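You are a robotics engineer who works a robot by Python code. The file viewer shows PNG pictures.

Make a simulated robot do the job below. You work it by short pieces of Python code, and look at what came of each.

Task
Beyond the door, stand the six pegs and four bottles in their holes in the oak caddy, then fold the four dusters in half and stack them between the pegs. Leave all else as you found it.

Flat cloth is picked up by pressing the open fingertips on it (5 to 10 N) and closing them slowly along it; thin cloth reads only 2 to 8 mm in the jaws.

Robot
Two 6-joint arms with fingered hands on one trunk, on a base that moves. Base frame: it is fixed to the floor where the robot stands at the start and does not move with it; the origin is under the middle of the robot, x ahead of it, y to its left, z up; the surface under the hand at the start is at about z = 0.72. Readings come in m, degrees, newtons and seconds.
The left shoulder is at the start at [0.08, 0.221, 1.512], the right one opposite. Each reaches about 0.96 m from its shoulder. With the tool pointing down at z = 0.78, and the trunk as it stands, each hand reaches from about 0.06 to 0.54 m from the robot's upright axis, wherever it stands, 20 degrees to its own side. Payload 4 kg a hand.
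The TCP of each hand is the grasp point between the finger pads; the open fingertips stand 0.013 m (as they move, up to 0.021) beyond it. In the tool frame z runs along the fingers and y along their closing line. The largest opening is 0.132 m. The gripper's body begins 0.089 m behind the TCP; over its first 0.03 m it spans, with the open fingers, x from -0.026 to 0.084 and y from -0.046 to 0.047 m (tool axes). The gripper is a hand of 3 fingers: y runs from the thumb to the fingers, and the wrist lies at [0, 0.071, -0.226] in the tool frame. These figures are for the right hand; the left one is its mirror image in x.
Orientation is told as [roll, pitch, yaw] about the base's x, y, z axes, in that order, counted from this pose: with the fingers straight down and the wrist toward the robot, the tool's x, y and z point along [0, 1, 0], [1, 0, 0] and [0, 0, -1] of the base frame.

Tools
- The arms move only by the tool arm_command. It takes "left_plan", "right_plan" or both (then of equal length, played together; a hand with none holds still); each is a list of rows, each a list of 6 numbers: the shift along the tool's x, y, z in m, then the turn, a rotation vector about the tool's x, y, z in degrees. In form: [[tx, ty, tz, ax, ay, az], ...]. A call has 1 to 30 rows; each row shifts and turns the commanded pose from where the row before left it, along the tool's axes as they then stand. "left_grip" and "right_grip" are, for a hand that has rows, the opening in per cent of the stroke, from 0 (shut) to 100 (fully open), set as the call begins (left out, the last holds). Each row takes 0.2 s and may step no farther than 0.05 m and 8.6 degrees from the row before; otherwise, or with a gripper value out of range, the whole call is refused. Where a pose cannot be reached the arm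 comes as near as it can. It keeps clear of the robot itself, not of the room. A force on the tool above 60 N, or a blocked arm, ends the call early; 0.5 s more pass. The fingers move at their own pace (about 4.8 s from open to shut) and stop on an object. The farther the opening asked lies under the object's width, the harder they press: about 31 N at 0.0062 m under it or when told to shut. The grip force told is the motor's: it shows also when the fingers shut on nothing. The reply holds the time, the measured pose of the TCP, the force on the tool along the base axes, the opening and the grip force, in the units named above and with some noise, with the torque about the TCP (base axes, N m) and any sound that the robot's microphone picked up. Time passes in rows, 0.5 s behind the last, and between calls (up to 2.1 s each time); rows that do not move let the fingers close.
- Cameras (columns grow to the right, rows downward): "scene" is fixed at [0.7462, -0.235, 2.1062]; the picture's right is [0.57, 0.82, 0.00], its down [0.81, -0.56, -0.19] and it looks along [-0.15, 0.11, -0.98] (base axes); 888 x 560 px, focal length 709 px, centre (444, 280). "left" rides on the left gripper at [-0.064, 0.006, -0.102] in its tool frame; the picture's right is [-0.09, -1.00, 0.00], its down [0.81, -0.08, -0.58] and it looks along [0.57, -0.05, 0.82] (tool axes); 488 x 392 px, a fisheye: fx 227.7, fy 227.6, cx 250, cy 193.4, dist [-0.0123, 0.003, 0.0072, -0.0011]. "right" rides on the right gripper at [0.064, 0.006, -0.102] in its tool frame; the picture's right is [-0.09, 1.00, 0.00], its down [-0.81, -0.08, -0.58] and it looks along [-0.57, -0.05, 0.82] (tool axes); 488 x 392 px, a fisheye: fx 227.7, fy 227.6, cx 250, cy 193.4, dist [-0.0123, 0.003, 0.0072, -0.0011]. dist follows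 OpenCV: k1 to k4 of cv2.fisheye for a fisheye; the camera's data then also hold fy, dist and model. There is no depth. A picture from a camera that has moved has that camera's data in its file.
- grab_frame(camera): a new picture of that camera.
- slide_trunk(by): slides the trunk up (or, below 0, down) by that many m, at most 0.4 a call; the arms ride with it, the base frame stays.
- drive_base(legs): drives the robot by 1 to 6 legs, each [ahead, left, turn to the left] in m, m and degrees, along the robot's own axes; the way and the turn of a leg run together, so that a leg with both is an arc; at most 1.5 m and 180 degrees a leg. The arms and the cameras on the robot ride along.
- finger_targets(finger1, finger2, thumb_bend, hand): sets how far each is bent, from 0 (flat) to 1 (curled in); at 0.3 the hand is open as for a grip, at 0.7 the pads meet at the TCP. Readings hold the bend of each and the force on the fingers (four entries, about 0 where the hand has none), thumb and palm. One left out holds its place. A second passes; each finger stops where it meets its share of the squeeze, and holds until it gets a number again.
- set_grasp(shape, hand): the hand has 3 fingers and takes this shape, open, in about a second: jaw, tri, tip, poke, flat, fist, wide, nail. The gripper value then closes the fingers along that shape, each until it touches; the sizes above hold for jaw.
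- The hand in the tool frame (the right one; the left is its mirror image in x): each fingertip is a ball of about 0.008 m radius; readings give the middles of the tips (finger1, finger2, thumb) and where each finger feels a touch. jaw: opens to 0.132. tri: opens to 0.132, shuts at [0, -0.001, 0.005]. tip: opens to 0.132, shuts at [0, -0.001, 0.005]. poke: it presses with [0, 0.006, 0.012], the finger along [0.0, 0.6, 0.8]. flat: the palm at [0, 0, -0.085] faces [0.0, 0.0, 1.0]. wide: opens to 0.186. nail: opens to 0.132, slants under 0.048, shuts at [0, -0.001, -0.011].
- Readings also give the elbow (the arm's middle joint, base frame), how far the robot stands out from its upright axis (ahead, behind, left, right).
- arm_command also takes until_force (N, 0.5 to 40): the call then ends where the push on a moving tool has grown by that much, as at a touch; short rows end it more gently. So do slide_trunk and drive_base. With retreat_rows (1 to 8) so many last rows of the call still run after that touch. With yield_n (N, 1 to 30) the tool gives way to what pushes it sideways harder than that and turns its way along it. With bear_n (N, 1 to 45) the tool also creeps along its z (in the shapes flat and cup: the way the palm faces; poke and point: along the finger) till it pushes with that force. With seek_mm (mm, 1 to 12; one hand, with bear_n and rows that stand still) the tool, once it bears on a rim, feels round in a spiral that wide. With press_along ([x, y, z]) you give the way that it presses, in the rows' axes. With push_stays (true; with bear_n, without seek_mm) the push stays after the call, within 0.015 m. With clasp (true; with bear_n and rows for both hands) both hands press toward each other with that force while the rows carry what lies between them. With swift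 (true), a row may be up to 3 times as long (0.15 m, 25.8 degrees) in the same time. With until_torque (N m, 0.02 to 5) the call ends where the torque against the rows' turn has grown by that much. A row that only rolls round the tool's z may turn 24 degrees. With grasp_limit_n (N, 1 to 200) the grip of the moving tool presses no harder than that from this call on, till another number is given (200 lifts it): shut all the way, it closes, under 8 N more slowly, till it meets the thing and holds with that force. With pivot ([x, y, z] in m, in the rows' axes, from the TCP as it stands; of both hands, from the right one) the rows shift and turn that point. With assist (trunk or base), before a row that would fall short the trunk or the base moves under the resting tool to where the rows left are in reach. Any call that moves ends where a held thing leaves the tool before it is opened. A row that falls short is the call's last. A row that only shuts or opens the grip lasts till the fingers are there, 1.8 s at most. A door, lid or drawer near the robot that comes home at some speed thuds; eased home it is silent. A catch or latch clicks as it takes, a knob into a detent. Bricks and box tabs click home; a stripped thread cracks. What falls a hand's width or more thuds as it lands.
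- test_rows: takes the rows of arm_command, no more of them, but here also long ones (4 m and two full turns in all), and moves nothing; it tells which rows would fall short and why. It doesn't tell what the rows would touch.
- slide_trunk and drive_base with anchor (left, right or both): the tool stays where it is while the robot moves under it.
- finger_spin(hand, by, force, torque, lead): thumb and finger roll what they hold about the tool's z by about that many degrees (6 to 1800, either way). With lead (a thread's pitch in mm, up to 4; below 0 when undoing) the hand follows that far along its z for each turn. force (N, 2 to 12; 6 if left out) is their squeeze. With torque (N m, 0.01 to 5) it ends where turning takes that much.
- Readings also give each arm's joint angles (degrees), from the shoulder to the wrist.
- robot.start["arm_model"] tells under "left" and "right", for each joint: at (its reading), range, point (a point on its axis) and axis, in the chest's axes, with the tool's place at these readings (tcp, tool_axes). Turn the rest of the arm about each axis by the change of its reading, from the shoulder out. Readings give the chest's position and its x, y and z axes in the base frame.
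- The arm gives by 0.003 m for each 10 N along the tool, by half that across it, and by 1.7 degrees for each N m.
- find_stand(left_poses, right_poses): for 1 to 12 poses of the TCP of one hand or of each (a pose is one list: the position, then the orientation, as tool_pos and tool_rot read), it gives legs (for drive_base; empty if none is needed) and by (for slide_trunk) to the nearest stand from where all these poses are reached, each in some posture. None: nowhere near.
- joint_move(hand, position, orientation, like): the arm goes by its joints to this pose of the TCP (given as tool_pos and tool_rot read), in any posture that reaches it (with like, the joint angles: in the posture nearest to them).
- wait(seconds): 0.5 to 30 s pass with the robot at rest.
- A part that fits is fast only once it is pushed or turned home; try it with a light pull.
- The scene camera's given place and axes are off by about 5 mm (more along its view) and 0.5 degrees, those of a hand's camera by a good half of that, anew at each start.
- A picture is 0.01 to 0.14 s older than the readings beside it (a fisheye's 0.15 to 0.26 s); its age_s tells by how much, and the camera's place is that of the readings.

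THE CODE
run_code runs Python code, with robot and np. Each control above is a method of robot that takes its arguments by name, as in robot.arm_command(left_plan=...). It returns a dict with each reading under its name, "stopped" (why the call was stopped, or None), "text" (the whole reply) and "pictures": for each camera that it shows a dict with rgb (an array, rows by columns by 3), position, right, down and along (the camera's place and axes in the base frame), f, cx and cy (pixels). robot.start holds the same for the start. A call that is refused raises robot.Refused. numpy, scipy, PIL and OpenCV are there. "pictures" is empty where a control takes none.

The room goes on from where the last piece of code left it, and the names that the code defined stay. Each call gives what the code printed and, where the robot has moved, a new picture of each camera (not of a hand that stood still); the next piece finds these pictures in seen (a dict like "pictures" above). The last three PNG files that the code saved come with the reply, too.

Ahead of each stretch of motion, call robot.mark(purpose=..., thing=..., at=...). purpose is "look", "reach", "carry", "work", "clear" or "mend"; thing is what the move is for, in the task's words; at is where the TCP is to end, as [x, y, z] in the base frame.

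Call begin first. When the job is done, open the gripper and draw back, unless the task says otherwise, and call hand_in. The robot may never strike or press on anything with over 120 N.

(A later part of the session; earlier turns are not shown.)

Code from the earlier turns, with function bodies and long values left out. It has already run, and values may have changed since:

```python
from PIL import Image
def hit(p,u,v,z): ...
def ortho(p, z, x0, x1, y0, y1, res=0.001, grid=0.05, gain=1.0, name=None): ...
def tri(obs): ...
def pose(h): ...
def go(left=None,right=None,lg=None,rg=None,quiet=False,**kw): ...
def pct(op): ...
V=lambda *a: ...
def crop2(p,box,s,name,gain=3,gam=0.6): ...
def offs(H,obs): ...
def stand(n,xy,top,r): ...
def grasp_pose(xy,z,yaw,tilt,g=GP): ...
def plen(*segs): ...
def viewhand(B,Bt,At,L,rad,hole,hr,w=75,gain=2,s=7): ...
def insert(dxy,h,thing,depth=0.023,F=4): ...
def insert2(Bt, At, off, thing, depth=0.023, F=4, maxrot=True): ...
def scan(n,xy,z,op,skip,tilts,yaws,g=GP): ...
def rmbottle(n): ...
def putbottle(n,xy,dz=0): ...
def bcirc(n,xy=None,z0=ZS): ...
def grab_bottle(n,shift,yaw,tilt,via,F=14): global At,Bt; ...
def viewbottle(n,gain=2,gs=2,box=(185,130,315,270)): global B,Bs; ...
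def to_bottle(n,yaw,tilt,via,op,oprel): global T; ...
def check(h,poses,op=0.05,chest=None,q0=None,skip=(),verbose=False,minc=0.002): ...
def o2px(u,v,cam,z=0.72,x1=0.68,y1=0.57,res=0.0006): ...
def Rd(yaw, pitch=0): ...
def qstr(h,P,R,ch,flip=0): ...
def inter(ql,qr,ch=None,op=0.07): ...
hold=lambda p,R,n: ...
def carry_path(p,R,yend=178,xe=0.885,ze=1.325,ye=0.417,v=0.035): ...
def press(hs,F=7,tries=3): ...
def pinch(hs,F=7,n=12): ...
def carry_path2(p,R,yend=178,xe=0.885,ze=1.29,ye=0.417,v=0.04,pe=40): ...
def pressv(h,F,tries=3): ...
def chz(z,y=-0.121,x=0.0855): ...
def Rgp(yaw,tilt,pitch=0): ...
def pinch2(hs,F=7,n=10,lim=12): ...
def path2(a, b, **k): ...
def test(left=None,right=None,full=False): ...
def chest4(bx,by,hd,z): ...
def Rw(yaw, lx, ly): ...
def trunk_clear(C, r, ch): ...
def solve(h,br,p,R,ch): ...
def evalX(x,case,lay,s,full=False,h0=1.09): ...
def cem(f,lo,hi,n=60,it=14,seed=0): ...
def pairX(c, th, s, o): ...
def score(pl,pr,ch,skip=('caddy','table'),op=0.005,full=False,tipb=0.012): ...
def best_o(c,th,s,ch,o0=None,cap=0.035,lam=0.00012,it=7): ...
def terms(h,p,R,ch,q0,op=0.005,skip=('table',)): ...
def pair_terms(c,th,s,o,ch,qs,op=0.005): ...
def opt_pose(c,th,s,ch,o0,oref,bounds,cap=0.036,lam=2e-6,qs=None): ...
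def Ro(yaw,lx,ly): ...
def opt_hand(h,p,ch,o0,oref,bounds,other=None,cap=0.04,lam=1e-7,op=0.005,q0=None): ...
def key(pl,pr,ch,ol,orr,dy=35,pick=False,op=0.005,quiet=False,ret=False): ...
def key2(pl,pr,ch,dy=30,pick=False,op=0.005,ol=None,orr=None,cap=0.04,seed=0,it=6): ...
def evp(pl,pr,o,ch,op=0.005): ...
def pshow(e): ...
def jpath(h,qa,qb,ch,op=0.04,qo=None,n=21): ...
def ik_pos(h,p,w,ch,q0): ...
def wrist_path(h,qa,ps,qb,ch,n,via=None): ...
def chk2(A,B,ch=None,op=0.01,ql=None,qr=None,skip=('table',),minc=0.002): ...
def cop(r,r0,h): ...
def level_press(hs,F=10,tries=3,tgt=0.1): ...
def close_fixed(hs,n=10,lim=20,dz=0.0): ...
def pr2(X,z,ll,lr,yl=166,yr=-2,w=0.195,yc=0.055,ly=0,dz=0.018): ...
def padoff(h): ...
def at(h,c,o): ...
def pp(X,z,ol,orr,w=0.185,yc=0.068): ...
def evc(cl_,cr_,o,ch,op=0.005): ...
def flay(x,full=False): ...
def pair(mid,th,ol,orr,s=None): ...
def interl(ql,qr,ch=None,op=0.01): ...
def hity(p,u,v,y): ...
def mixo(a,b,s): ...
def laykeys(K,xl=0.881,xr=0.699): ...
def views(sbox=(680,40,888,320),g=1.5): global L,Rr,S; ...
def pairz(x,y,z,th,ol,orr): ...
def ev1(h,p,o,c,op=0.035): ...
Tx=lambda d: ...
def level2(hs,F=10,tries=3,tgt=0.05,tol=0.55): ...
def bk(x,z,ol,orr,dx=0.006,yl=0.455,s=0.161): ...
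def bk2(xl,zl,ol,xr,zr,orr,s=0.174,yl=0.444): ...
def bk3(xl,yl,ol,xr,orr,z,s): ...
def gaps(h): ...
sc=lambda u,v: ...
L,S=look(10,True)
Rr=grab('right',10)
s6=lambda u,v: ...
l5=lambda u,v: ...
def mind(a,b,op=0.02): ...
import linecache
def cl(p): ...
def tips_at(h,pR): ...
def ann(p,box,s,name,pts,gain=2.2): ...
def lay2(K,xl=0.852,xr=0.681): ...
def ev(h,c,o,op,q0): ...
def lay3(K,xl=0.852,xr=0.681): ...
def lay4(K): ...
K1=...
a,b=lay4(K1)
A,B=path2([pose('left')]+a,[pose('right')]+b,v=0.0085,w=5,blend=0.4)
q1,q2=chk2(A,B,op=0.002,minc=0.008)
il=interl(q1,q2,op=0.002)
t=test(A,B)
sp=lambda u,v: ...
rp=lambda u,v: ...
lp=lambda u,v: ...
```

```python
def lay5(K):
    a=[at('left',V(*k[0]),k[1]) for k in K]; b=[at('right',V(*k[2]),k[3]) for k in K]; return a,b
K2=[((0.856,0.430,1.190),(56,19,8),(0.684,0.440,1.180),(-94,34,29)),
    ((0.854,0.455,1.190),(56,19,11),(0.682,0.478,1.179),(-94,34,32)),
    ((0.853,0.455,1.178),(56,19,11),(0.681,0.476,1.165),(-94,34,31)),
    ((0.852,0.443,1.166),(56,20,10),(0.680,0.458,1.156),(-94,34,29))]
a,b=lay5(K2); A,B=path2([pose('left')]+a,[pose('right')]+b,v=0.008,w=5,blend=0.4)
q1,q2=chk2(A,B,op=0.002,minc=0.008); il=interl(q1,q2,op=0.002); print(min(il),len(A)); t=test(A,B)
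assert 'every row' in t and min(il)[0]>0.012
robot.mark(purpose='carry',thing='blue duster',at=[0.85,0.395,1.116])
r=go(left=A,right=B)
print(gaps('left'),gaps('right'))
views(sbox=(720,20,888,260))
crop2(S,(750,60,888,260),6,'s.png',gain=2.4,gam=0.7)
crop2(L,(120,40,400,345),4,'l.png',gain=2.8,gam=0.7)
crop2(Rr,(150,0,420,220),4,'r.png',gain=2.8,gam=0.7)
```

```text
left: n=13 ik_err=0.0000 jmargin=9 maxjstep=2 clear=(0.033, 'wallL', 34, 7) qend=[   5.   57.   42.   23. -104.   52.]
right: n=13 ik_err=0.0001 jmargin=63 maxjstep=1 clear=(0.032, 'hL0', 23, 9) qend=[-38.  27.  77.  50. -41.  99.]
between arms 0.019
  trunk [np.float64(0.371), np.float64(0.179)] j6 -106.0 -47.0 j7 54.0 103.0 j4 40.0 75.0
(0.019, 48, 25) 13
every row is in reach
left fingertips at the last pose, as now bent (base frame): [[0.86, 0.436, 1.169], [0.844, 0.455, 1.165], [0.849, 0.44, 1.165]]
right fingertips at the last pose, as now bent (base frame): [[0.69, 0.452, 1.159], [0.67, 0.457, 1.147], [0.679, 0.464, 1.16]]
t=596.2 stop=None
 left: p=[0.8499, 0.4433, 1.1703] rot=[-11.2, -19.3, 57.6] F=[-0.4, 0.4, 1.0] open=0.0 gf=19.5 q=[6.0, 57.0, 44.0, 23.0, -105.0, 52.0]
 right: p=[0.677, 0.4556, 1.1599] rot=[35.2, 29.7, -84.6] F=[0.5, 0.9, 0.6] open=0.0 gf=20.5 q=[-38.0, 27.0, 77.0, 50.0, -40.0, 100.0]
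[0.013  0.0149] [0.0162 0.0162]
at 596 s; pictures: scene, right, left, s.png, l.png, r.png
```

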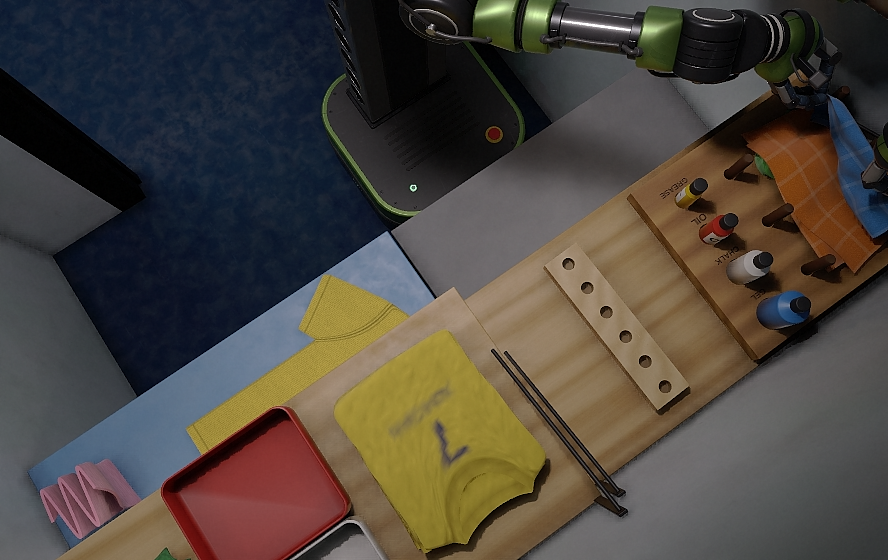

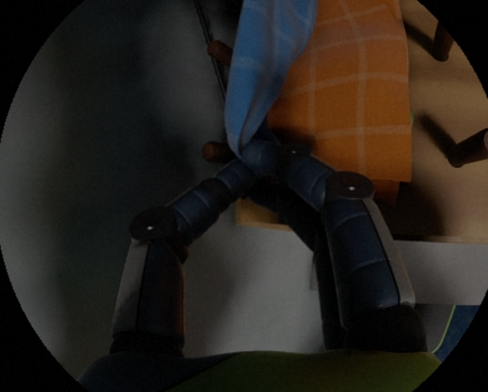

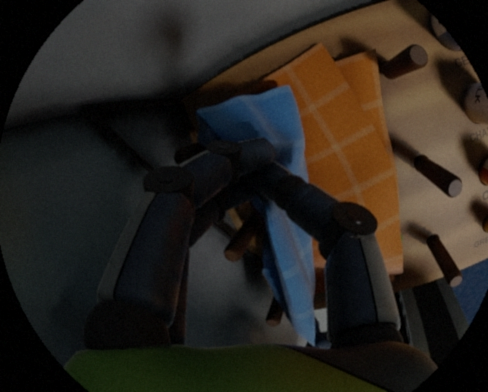

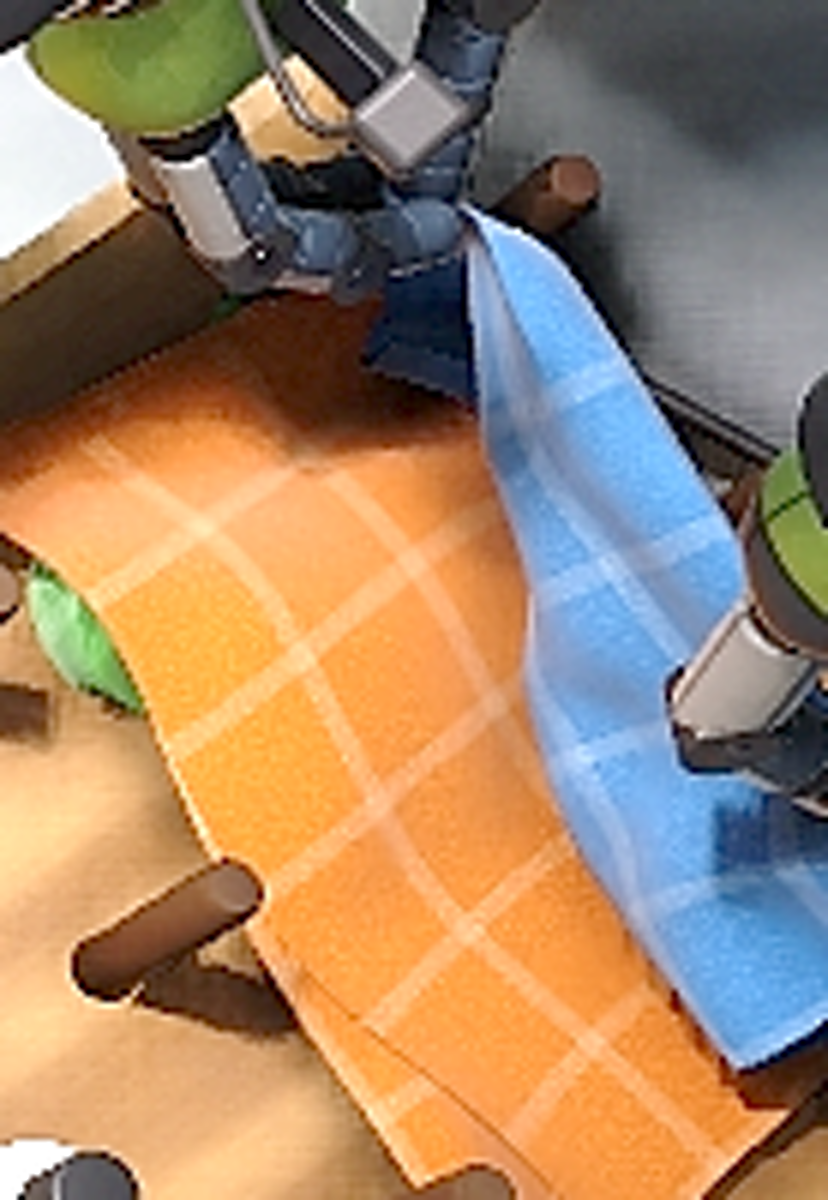

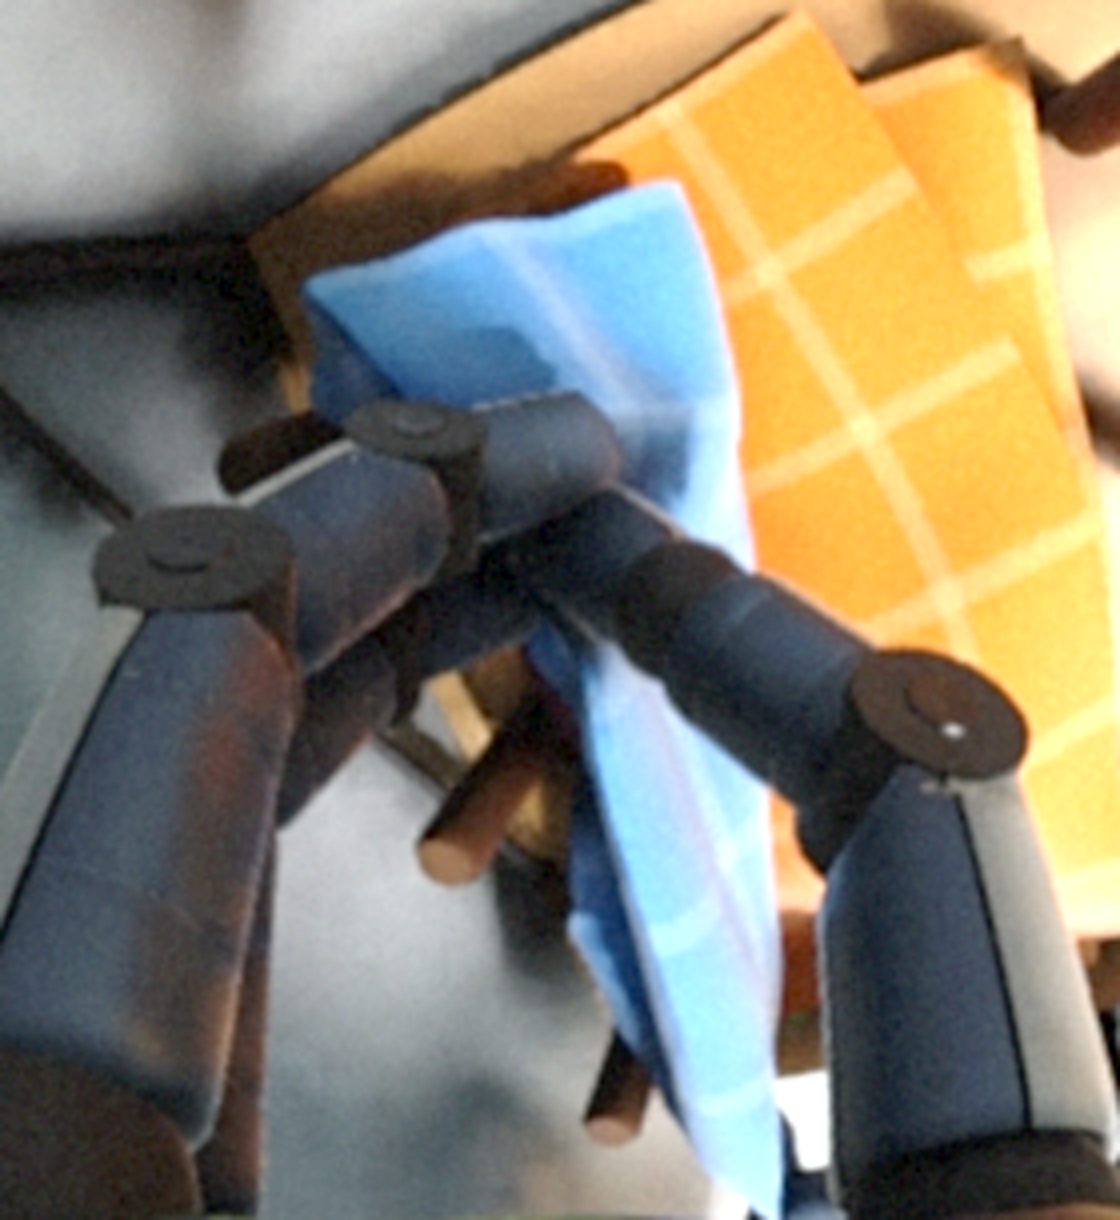

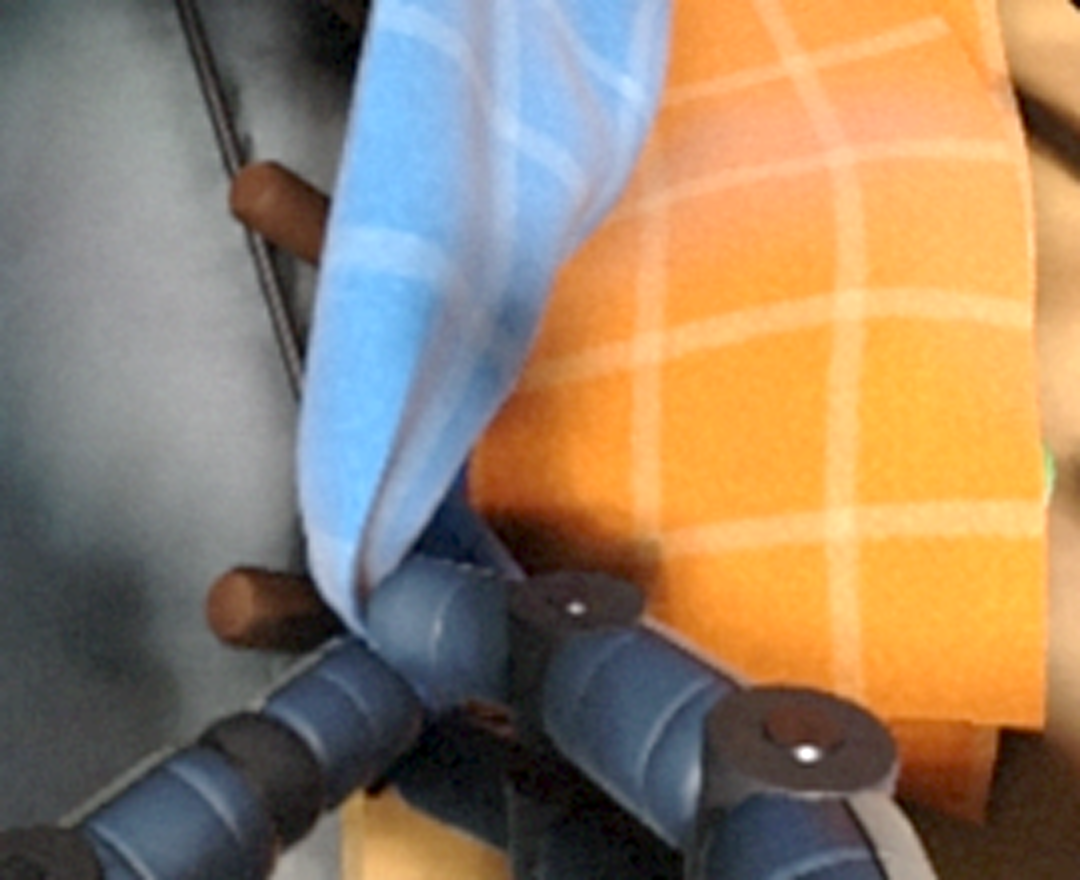

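```python
K3=[((0.848,0.420,1.150),(58,20,9),(0.676,0.426,1.146),(-94,34,27)),
    ((0.846,0.403,1.133),(62,20,9),(0.674,0.405,1.133),(-94,34,25)),
    ((0.845,0.393,1.118),(66,19,9),(0.673,0.394,1.120),(-94,33,24))]
a,b=lay5(K3); A,B=path2([pose('left')]+a,[pose('right')]+b,v=0.008,w=5,blend=0.5)
q1,q2=chk2(A,B,op=0.002,minc=0.008); il=interl(q1,q2,op=0.002); print(min(il),len(A)); t=test(A,B)
assert 'every row' in t and min(il)[0]>0.012
r=go(left=A,right=B)
print(gaps('left'),gaps('right'))
views(sbox=(720,20,888,260))
crop2(S,(735,80,888,280),6,'s.png',gain=2.2,gam=0.7)
crop2(L,(100,20,400,345),4,'l.png',gain=2.6,gam=0.7)
crop2(Rr,(120,0,420,240),4,'r.png',gain=2.6,gam=0.7)
```

```text
left: n=11 ik_err=0.0001 jmargin=11 maxjstep=2 clear=(0.017, 'hR1', 19, 10) qend=[  2.  52.  43.  27. -95.  62.]
right: n=11 ik_err=0.0000 jmargin=64 maxjstep=1 clear=(0.022, 'hR0', 4, 10) qend=[-34.  21.  83.  47. -46. 100.]
between arms 0.022
  trunk [np.float64(0.352), np.float64(0.158)] j6 -104.0 -46.0 j7 62.0 100.0 j4 42.0 77.0
(0.022, 48, 25) 11
every row is in reach
left fingertips at the last pose, as now bent (base frame): [[0.855, 0.387, 1.122], [0.837, 0.403, 1.117], [0.843, 0.389, 1.118]]
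right fingertips at the last pose, as now bent (base frame): [[0.684, 0.388, 1.123], [0.664, 0.392, 1.111], [0.673, 0.4, 1.122]]
t=598.7 stop=None
 left: p=[0.8437, 0.3926, 1.1224] rot=[-14.2, -15.8, 68.3] F=[-0.8, 0.4, 1.3] open=0.0 gf=19.1 q=[2.0, 51.0, 45.0, 27.0, -96.0, 62.0]
 right: p=[0.6705, 0.3911, 1.1234] rot=[33.5, 24.9, -86.4] F=[0.6, 1.0, 0.7] open=0.0 gf=19.7 q=[-34.0, 21.0, 83.0, 47.0, -46.0, 100.0]
[0.0126 0.0144] [0.0162 0.0162]
at 599 s; pictures: scene, right, left, s.png, l.png, r.png
```

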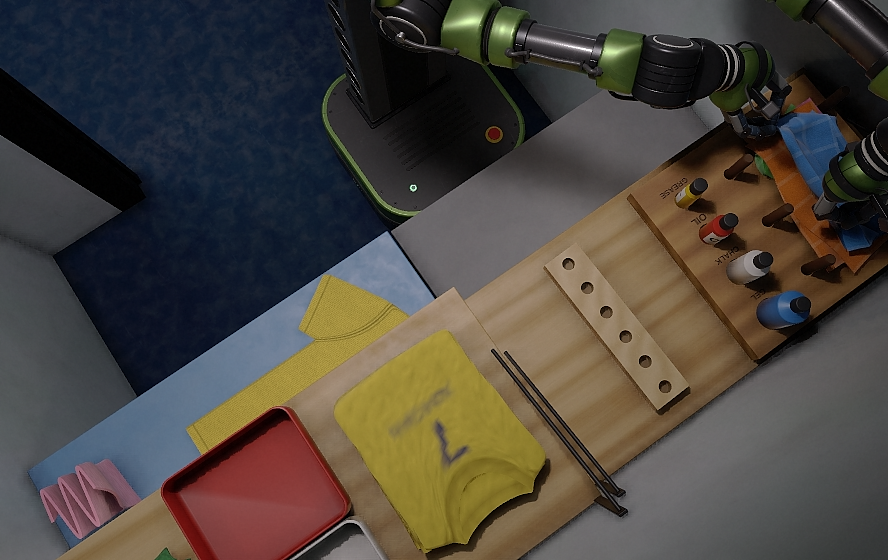

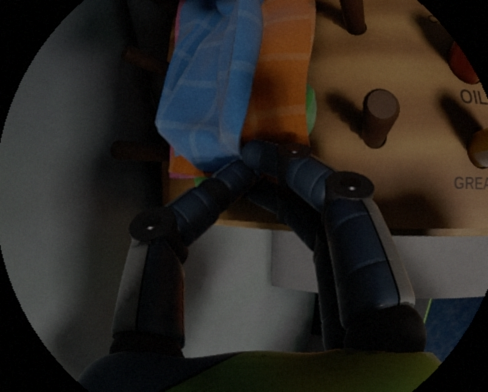

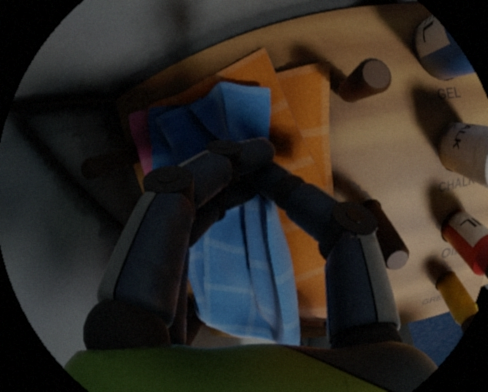

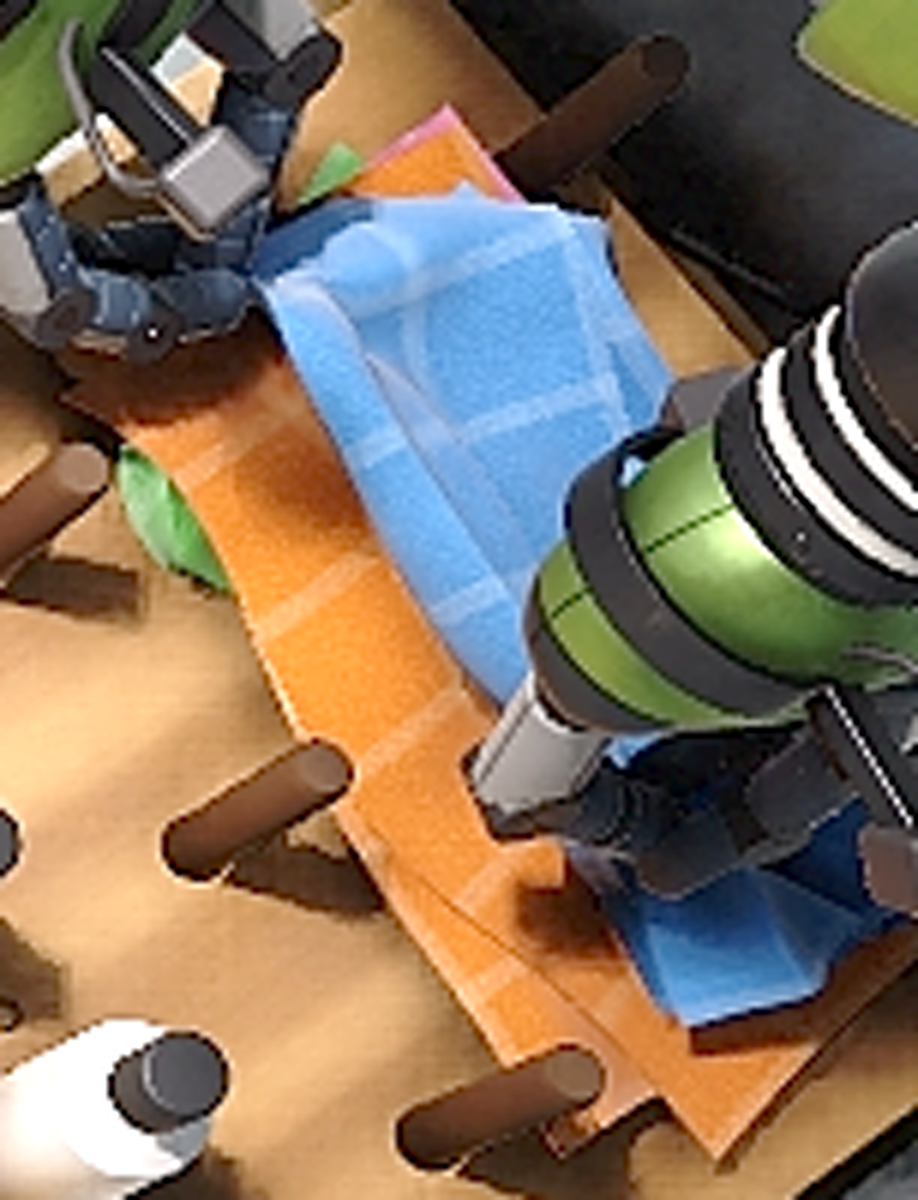

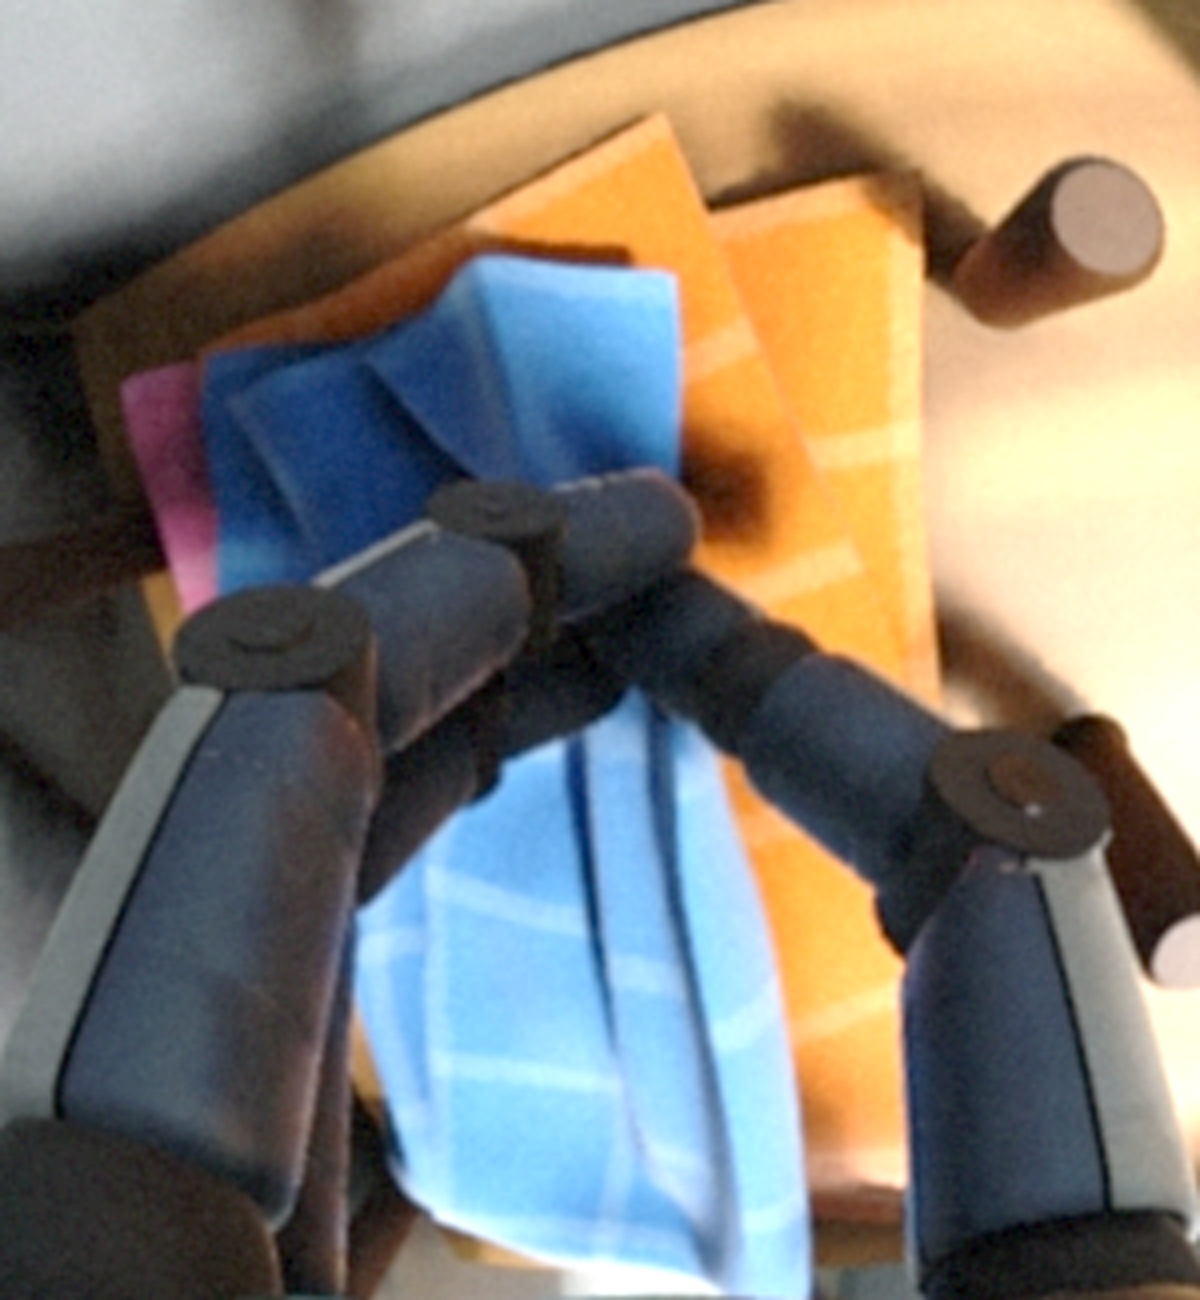

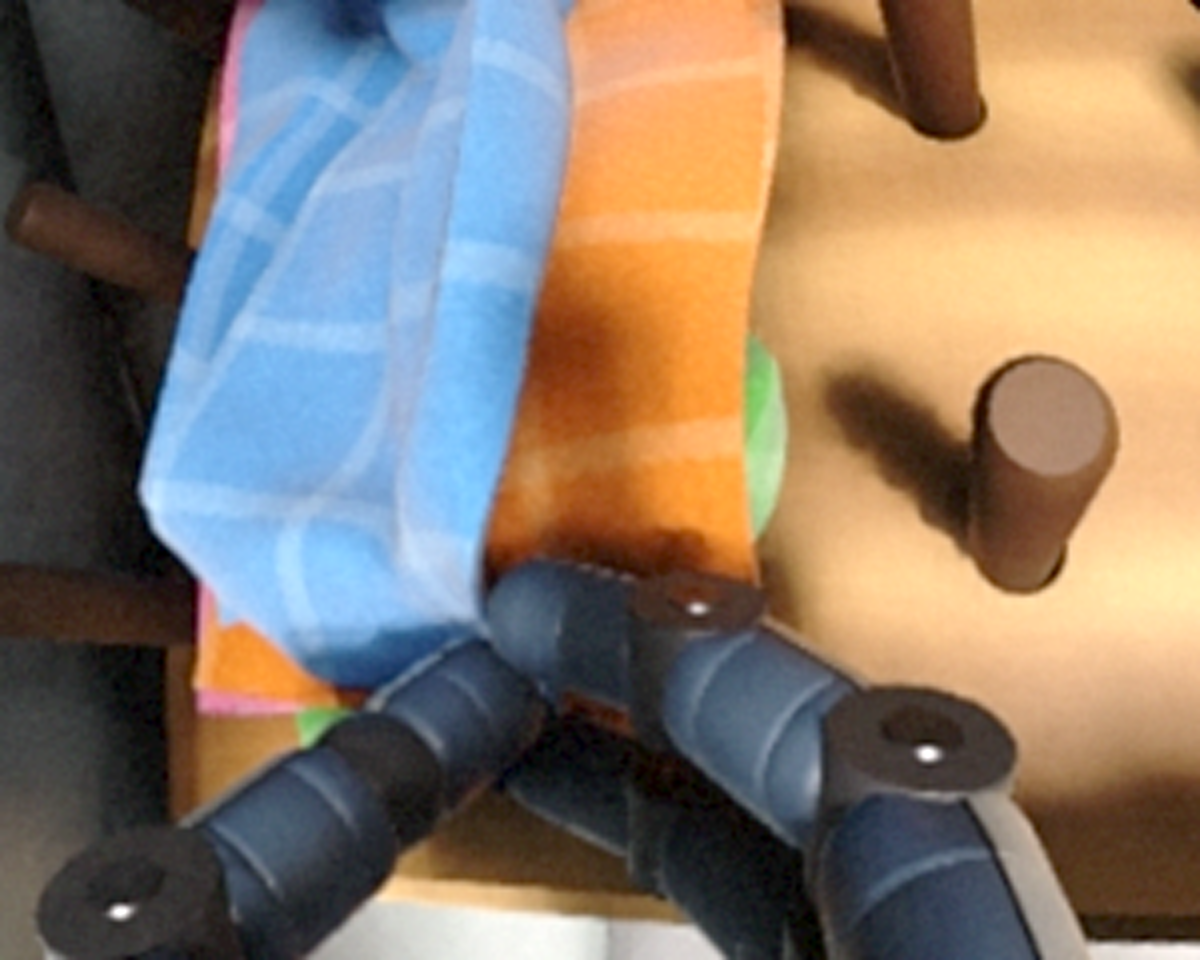

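```python
ims=[ortho(p,1.095,0.63,0.95,0.31,0.53,res=0.0004,grid=0.02,gain=g) for p,g in ((L,2.4),(S,1.8),(Rr,2.4))]
Image.fromarray(np.hstack(ims)).save('o.png')
sp=lambda u,v:(S,735+(u+.5)/6-.5,80+(v+.5)/6-.5); rp=lambda u,v:(Rr,120+(u+.5)/4-.5,(v+.5)/4-.5); lp=lambda u,v:(L,100+(u+.5)/4-.5,20+(v+.5)/4-.5)
for n,o_ in [('hem c1',[sp(565,225),rp(160,492),lp(438,1210)]),('hem c2',[sp(612,382),rp(245,330),lp(438,1065)]),('hem c3',[rp(325,185),lp(432,880)]),('1st c1',[sp(412,285),rp(320,505)]),('1st c2',[sp(460,432),rp(388,340),lp(622,1080)]),('tip',[sp(465,185),rp(222,622)]),('out',[sp(608,225),lp(392,1165)]),('far fold',[sp(688,1025),lp(675,272)]),('far ridge',[sp(825,985),lp(480,258)]),('fold c2',[sp(365,468),rp(530,275)]),('fold c3',[sp(430,620),rp(565,85)])]:
    X,e_=tri(o_); print(n,X.round(3),e_)
print([hit(*lp(228,402),z).round(3) for z in (1.087,1.10)],hit(*lp(203,355),1.087).round(3))
crop2(Rr,(140,90,260,200),8,'r.png',gain=2.6,gam=0.9)
```

```text
hem c1 [0.719 0.475 1.116] [array([-0.7,  1.6]), array([0.6, 1.5]), array([-2.3,  1.3])]
hem c2 [0.755 0.465 1.104] [array([-1.5,  1.3]), array([0.2, 0.4]), array([-2.9,  1.3])]
hem c3 [0.795 0.454 1.093] [array([ 1.4, -0.1]), array([-1.3,  0.7])]
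1st c1 [0.708 0.433 1.119] [array([-0.6,  0.9]), array([-2.1,  0.8])]
1st c2 [0.744 0.429 1.1  ] [array([-1.2,  1.6]), array([ 2.9, -0. ]), array([-4.9,  3.1])]
tip [0.695 0.477 1.098] [array([-0. ,  0.4]), array([-0.4,  0.6])]
out [0.723 0.492 1.105] [array([-1.6,  0.8]), array([-2.2,  0.4])]
far fold [0.889 0.375 1.107] [array([-0.3, -0.3]), array([-0.4, -0.9])]
far ridge [0.897 0.397 1.124] [array([-1.2, -0.5]), array([-2. , -2.2])]
fold c2 [0.737 0.391 1.123] [array([-0.6,  0.3]), array([-1.4, -0.2])]
fold c3 [0.776 0.385 1.117] [array([ 0.7, -0.3]), array([1.5, 0.3])]
[array([0.898, 0.467, 1.087]), array([0.895, 0.457, 1.1  ])] [0.909 0.47  1.087]
at 599 s; pictures: o.png, r.png
```

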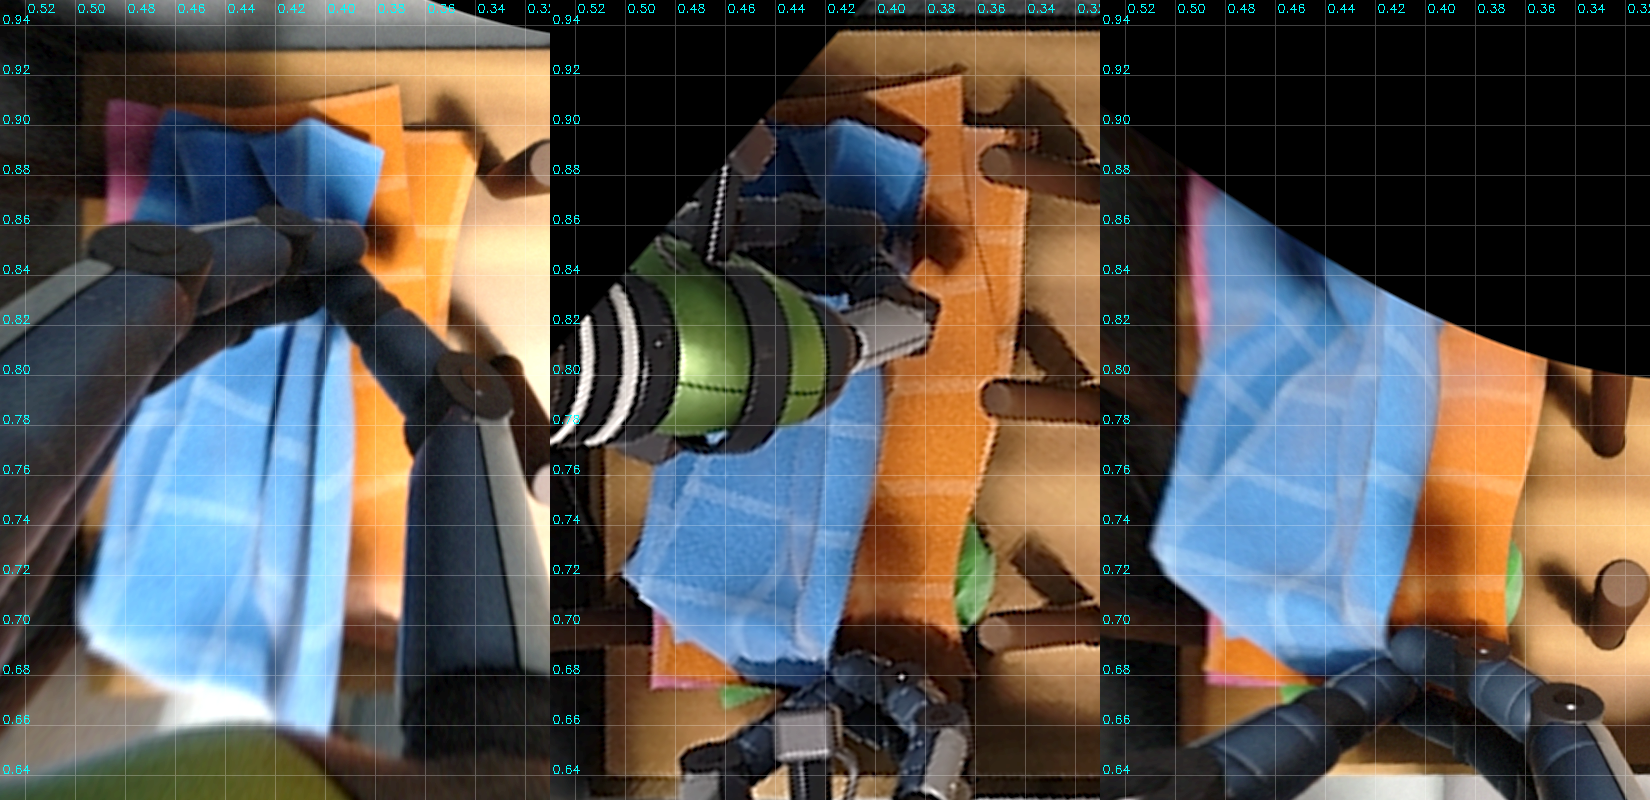

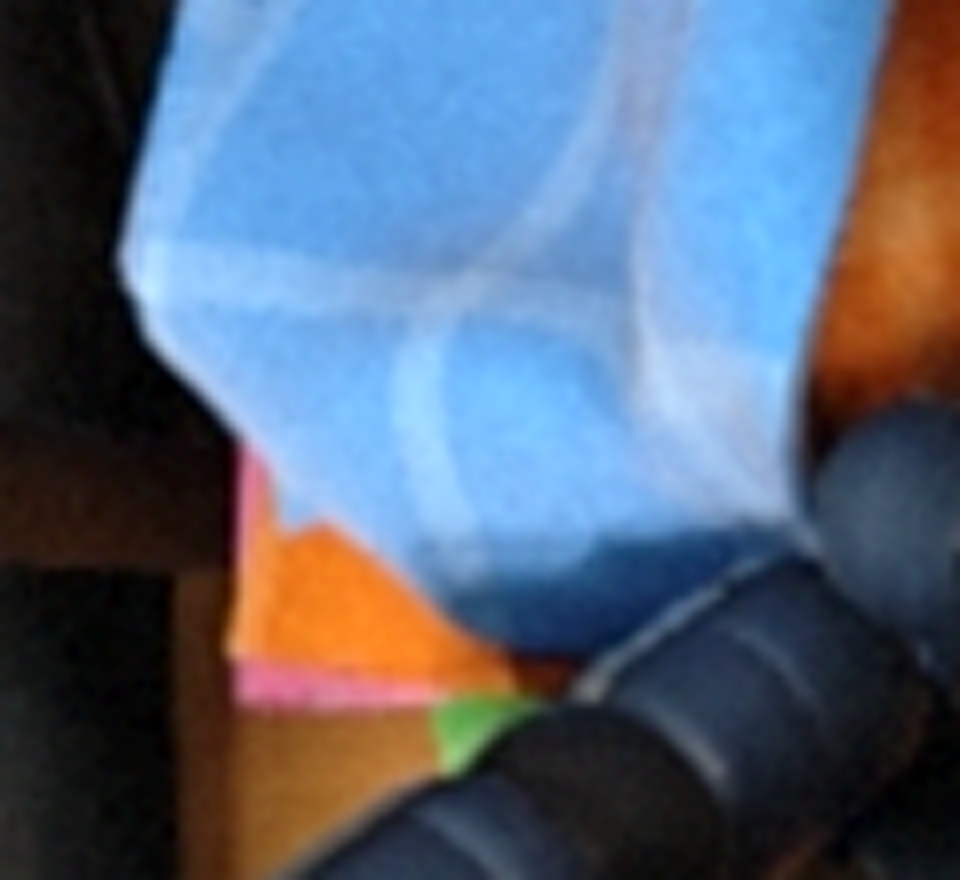

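```python
K4=[((0.846,0.390,1.108),(71,17,9),(0.673,0.386,1.112),(-94,33,22)),
    ((0.847,0.388,1.102),(75,16,9),(0.673,0.381,1.106),(-94,33,20))]
a,b=lay5(K4); A,B=path2([pose('left')]+a,[pose('right')]+b,v=0.006,w=4,blend=0.5)
q1,q2=chk2(A,B,op=0.002,minc=None); il=interl(q1,q2,op=0.002); print(min(il),len(A)); t=test(A,B)
K5=[((0.847,0.378,1.104),(76,16,8),(0.672,0.373,1.108),(-94,33,18)),((0.845,0.374,1.125),(77,16,6),(0.669,0.371,1.130),(-94,34,19)),((0.84,0.374,1.17),(80,18,4),(0.664,0.368,1.172),(-94,33,24))]
a5,b5=lay5(K5); A5,B5=path2([A[-1]]+a5,[B[-1]]+b5,v=0.008)
qa,qb=chk2(A5,B5,op=0.026,minc=None,ql=q1[-1],qr=q2[-1],skip=('table','caddy')); print(interl(qa,qb,op=0.026))
```

```text
left: n=5 ik_err=0.0000 jmargin=21 maxjstep=3 clear=(0.015, 'hR1', 19, 1) qend=[  2.  54.  37.  29. -88.  68.]
right: n=5 ik_err=0.0001 jmargin=64 maxjstep=1 clear=(0.017, 'caddy', 15, 4) qend=[-34.  21.  83.  42. -47. 102.]
between arms 0.033
  trunk [np.float64(0.352), np.float64(0.156)] j6 -94.0 -47.0 j7 68.0 102.0 j4 37.0 83.0
(0.033, 48, 25) 5
every row is in reach
left fingertips at the last pose, as now bent (base frame): [[0.858, 0.384, 1.106], [0.837, 0.396, 1.101], [0.846, 0.384, 1.102]]
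right fingertips at the last pose, as now bent (base frame): [[0.684, 0.376, 1.109], [0.664, 0.38, 1.097], [0.673, 0.388, 1.108]]
left: n=11 ik_err=0.0001 jmargin=19 maxjstep=2 clear=(0.014, 'hR1', 19, 0) qend=[  3.  49.  56.  36. -96.  78.]
right: n=11 ik_err=0.0001 jmargin=53 maxjstep=2 clear=(0.011, 'hR0', 5, 1) qend=[-32.  19.  94.  43. -54. 107.]
between arms 0.018
  trunk [np.float64(0.342), np.float64(0.152)] j6 -96.0 -54.0 j7 78.0 107.0 j4 38.0 83.0
[(0.042, 48, 25), (0.038, 48, 25), (0.034, 48, 25), (0.03, 48, 25), (0.026, 48, 25), (0.023, 48, 25), (0.021, 48, 25), (0.019, 48, 25), (0.018, 48, 25), (0.018, 48, 25), (0.018, 48, 25)]
at 601 s; pictures: scene
```

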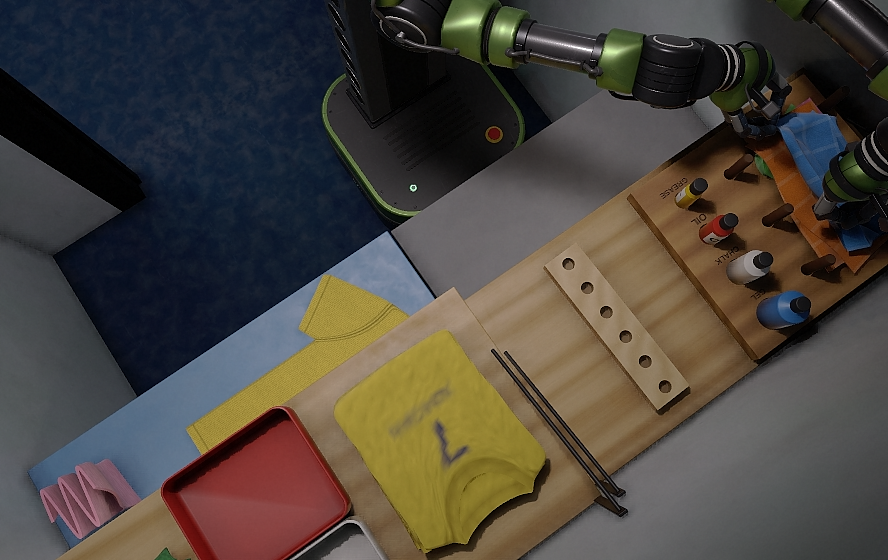

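```python
r=go(left=A,right=B); assert r['stopped'] is None
robot.mark(purpose='clear',thing='blue duster',at=[0.84,0.374,1.17])
a5,b5=lay5(K5)
A,B=path2([pose('left'),a5[0]],[pose('right'),b5[0]],n=6)
r=go(left=A,right=B,lg=pct(0.026),rg=pct(0.026)); print(gaps('left'),gaps('right'))
views(sbox=(720,20,888,260))
crop2(S,(735,80,888,280),6,'s.png',gain=2.2,gam=0.7)
crop2(L,(100,20,400,345),4,'l.png',gain=2.6,gam=0.7)
crop2(Rr,(120,0,420,240),4,'r.png',gain=2.6,gam=0.7)
```

```text
t=604.5 stop=None
 left: p=[0.8459, 0.3869, 1.107] rot=[-13.5, -12.5, 76.5] F=[-2.5, 0.2, 1.5] open=0.0 gf=20.1 q=[2.0, 53.0, 40.0, 30.0, -89.0, 69.0]
 right: p=[0.671, 0.3793, 1.1095] rot=[33.1, 21.1, -88.0] F=[2.1, 1.1, 0.2] open=0.0 gf=19.9 q=[-34.0, 20.0, 83.0, 42.0, -46.0, 103.0]
t=606.1 stop=None
 left: p=[0.8461, 0.3781, 1.1093] rot=[-13.8, -11.9, 77.1] F=[0.4, 1.5, 1.4] open=0.0269 gf=0.0 q=[2.0, 53.0, 41.0, 30.0, -89.0, 70.0]
 right: p=[0.6682, 0.3707, 1.1116] rot=[32.8, 19.3, -88.0] F=[-0.6, 1.0, 0.1] open=0.0265 gf=0.0 q=[-34.0, 20.0, 85.0, 39.0, -49.0, 104.0]
[0.0445 0.0456] [0.0455 0.0443]
at 606 s; pictures: scene, right, left, s.png, l.png, r.png
```

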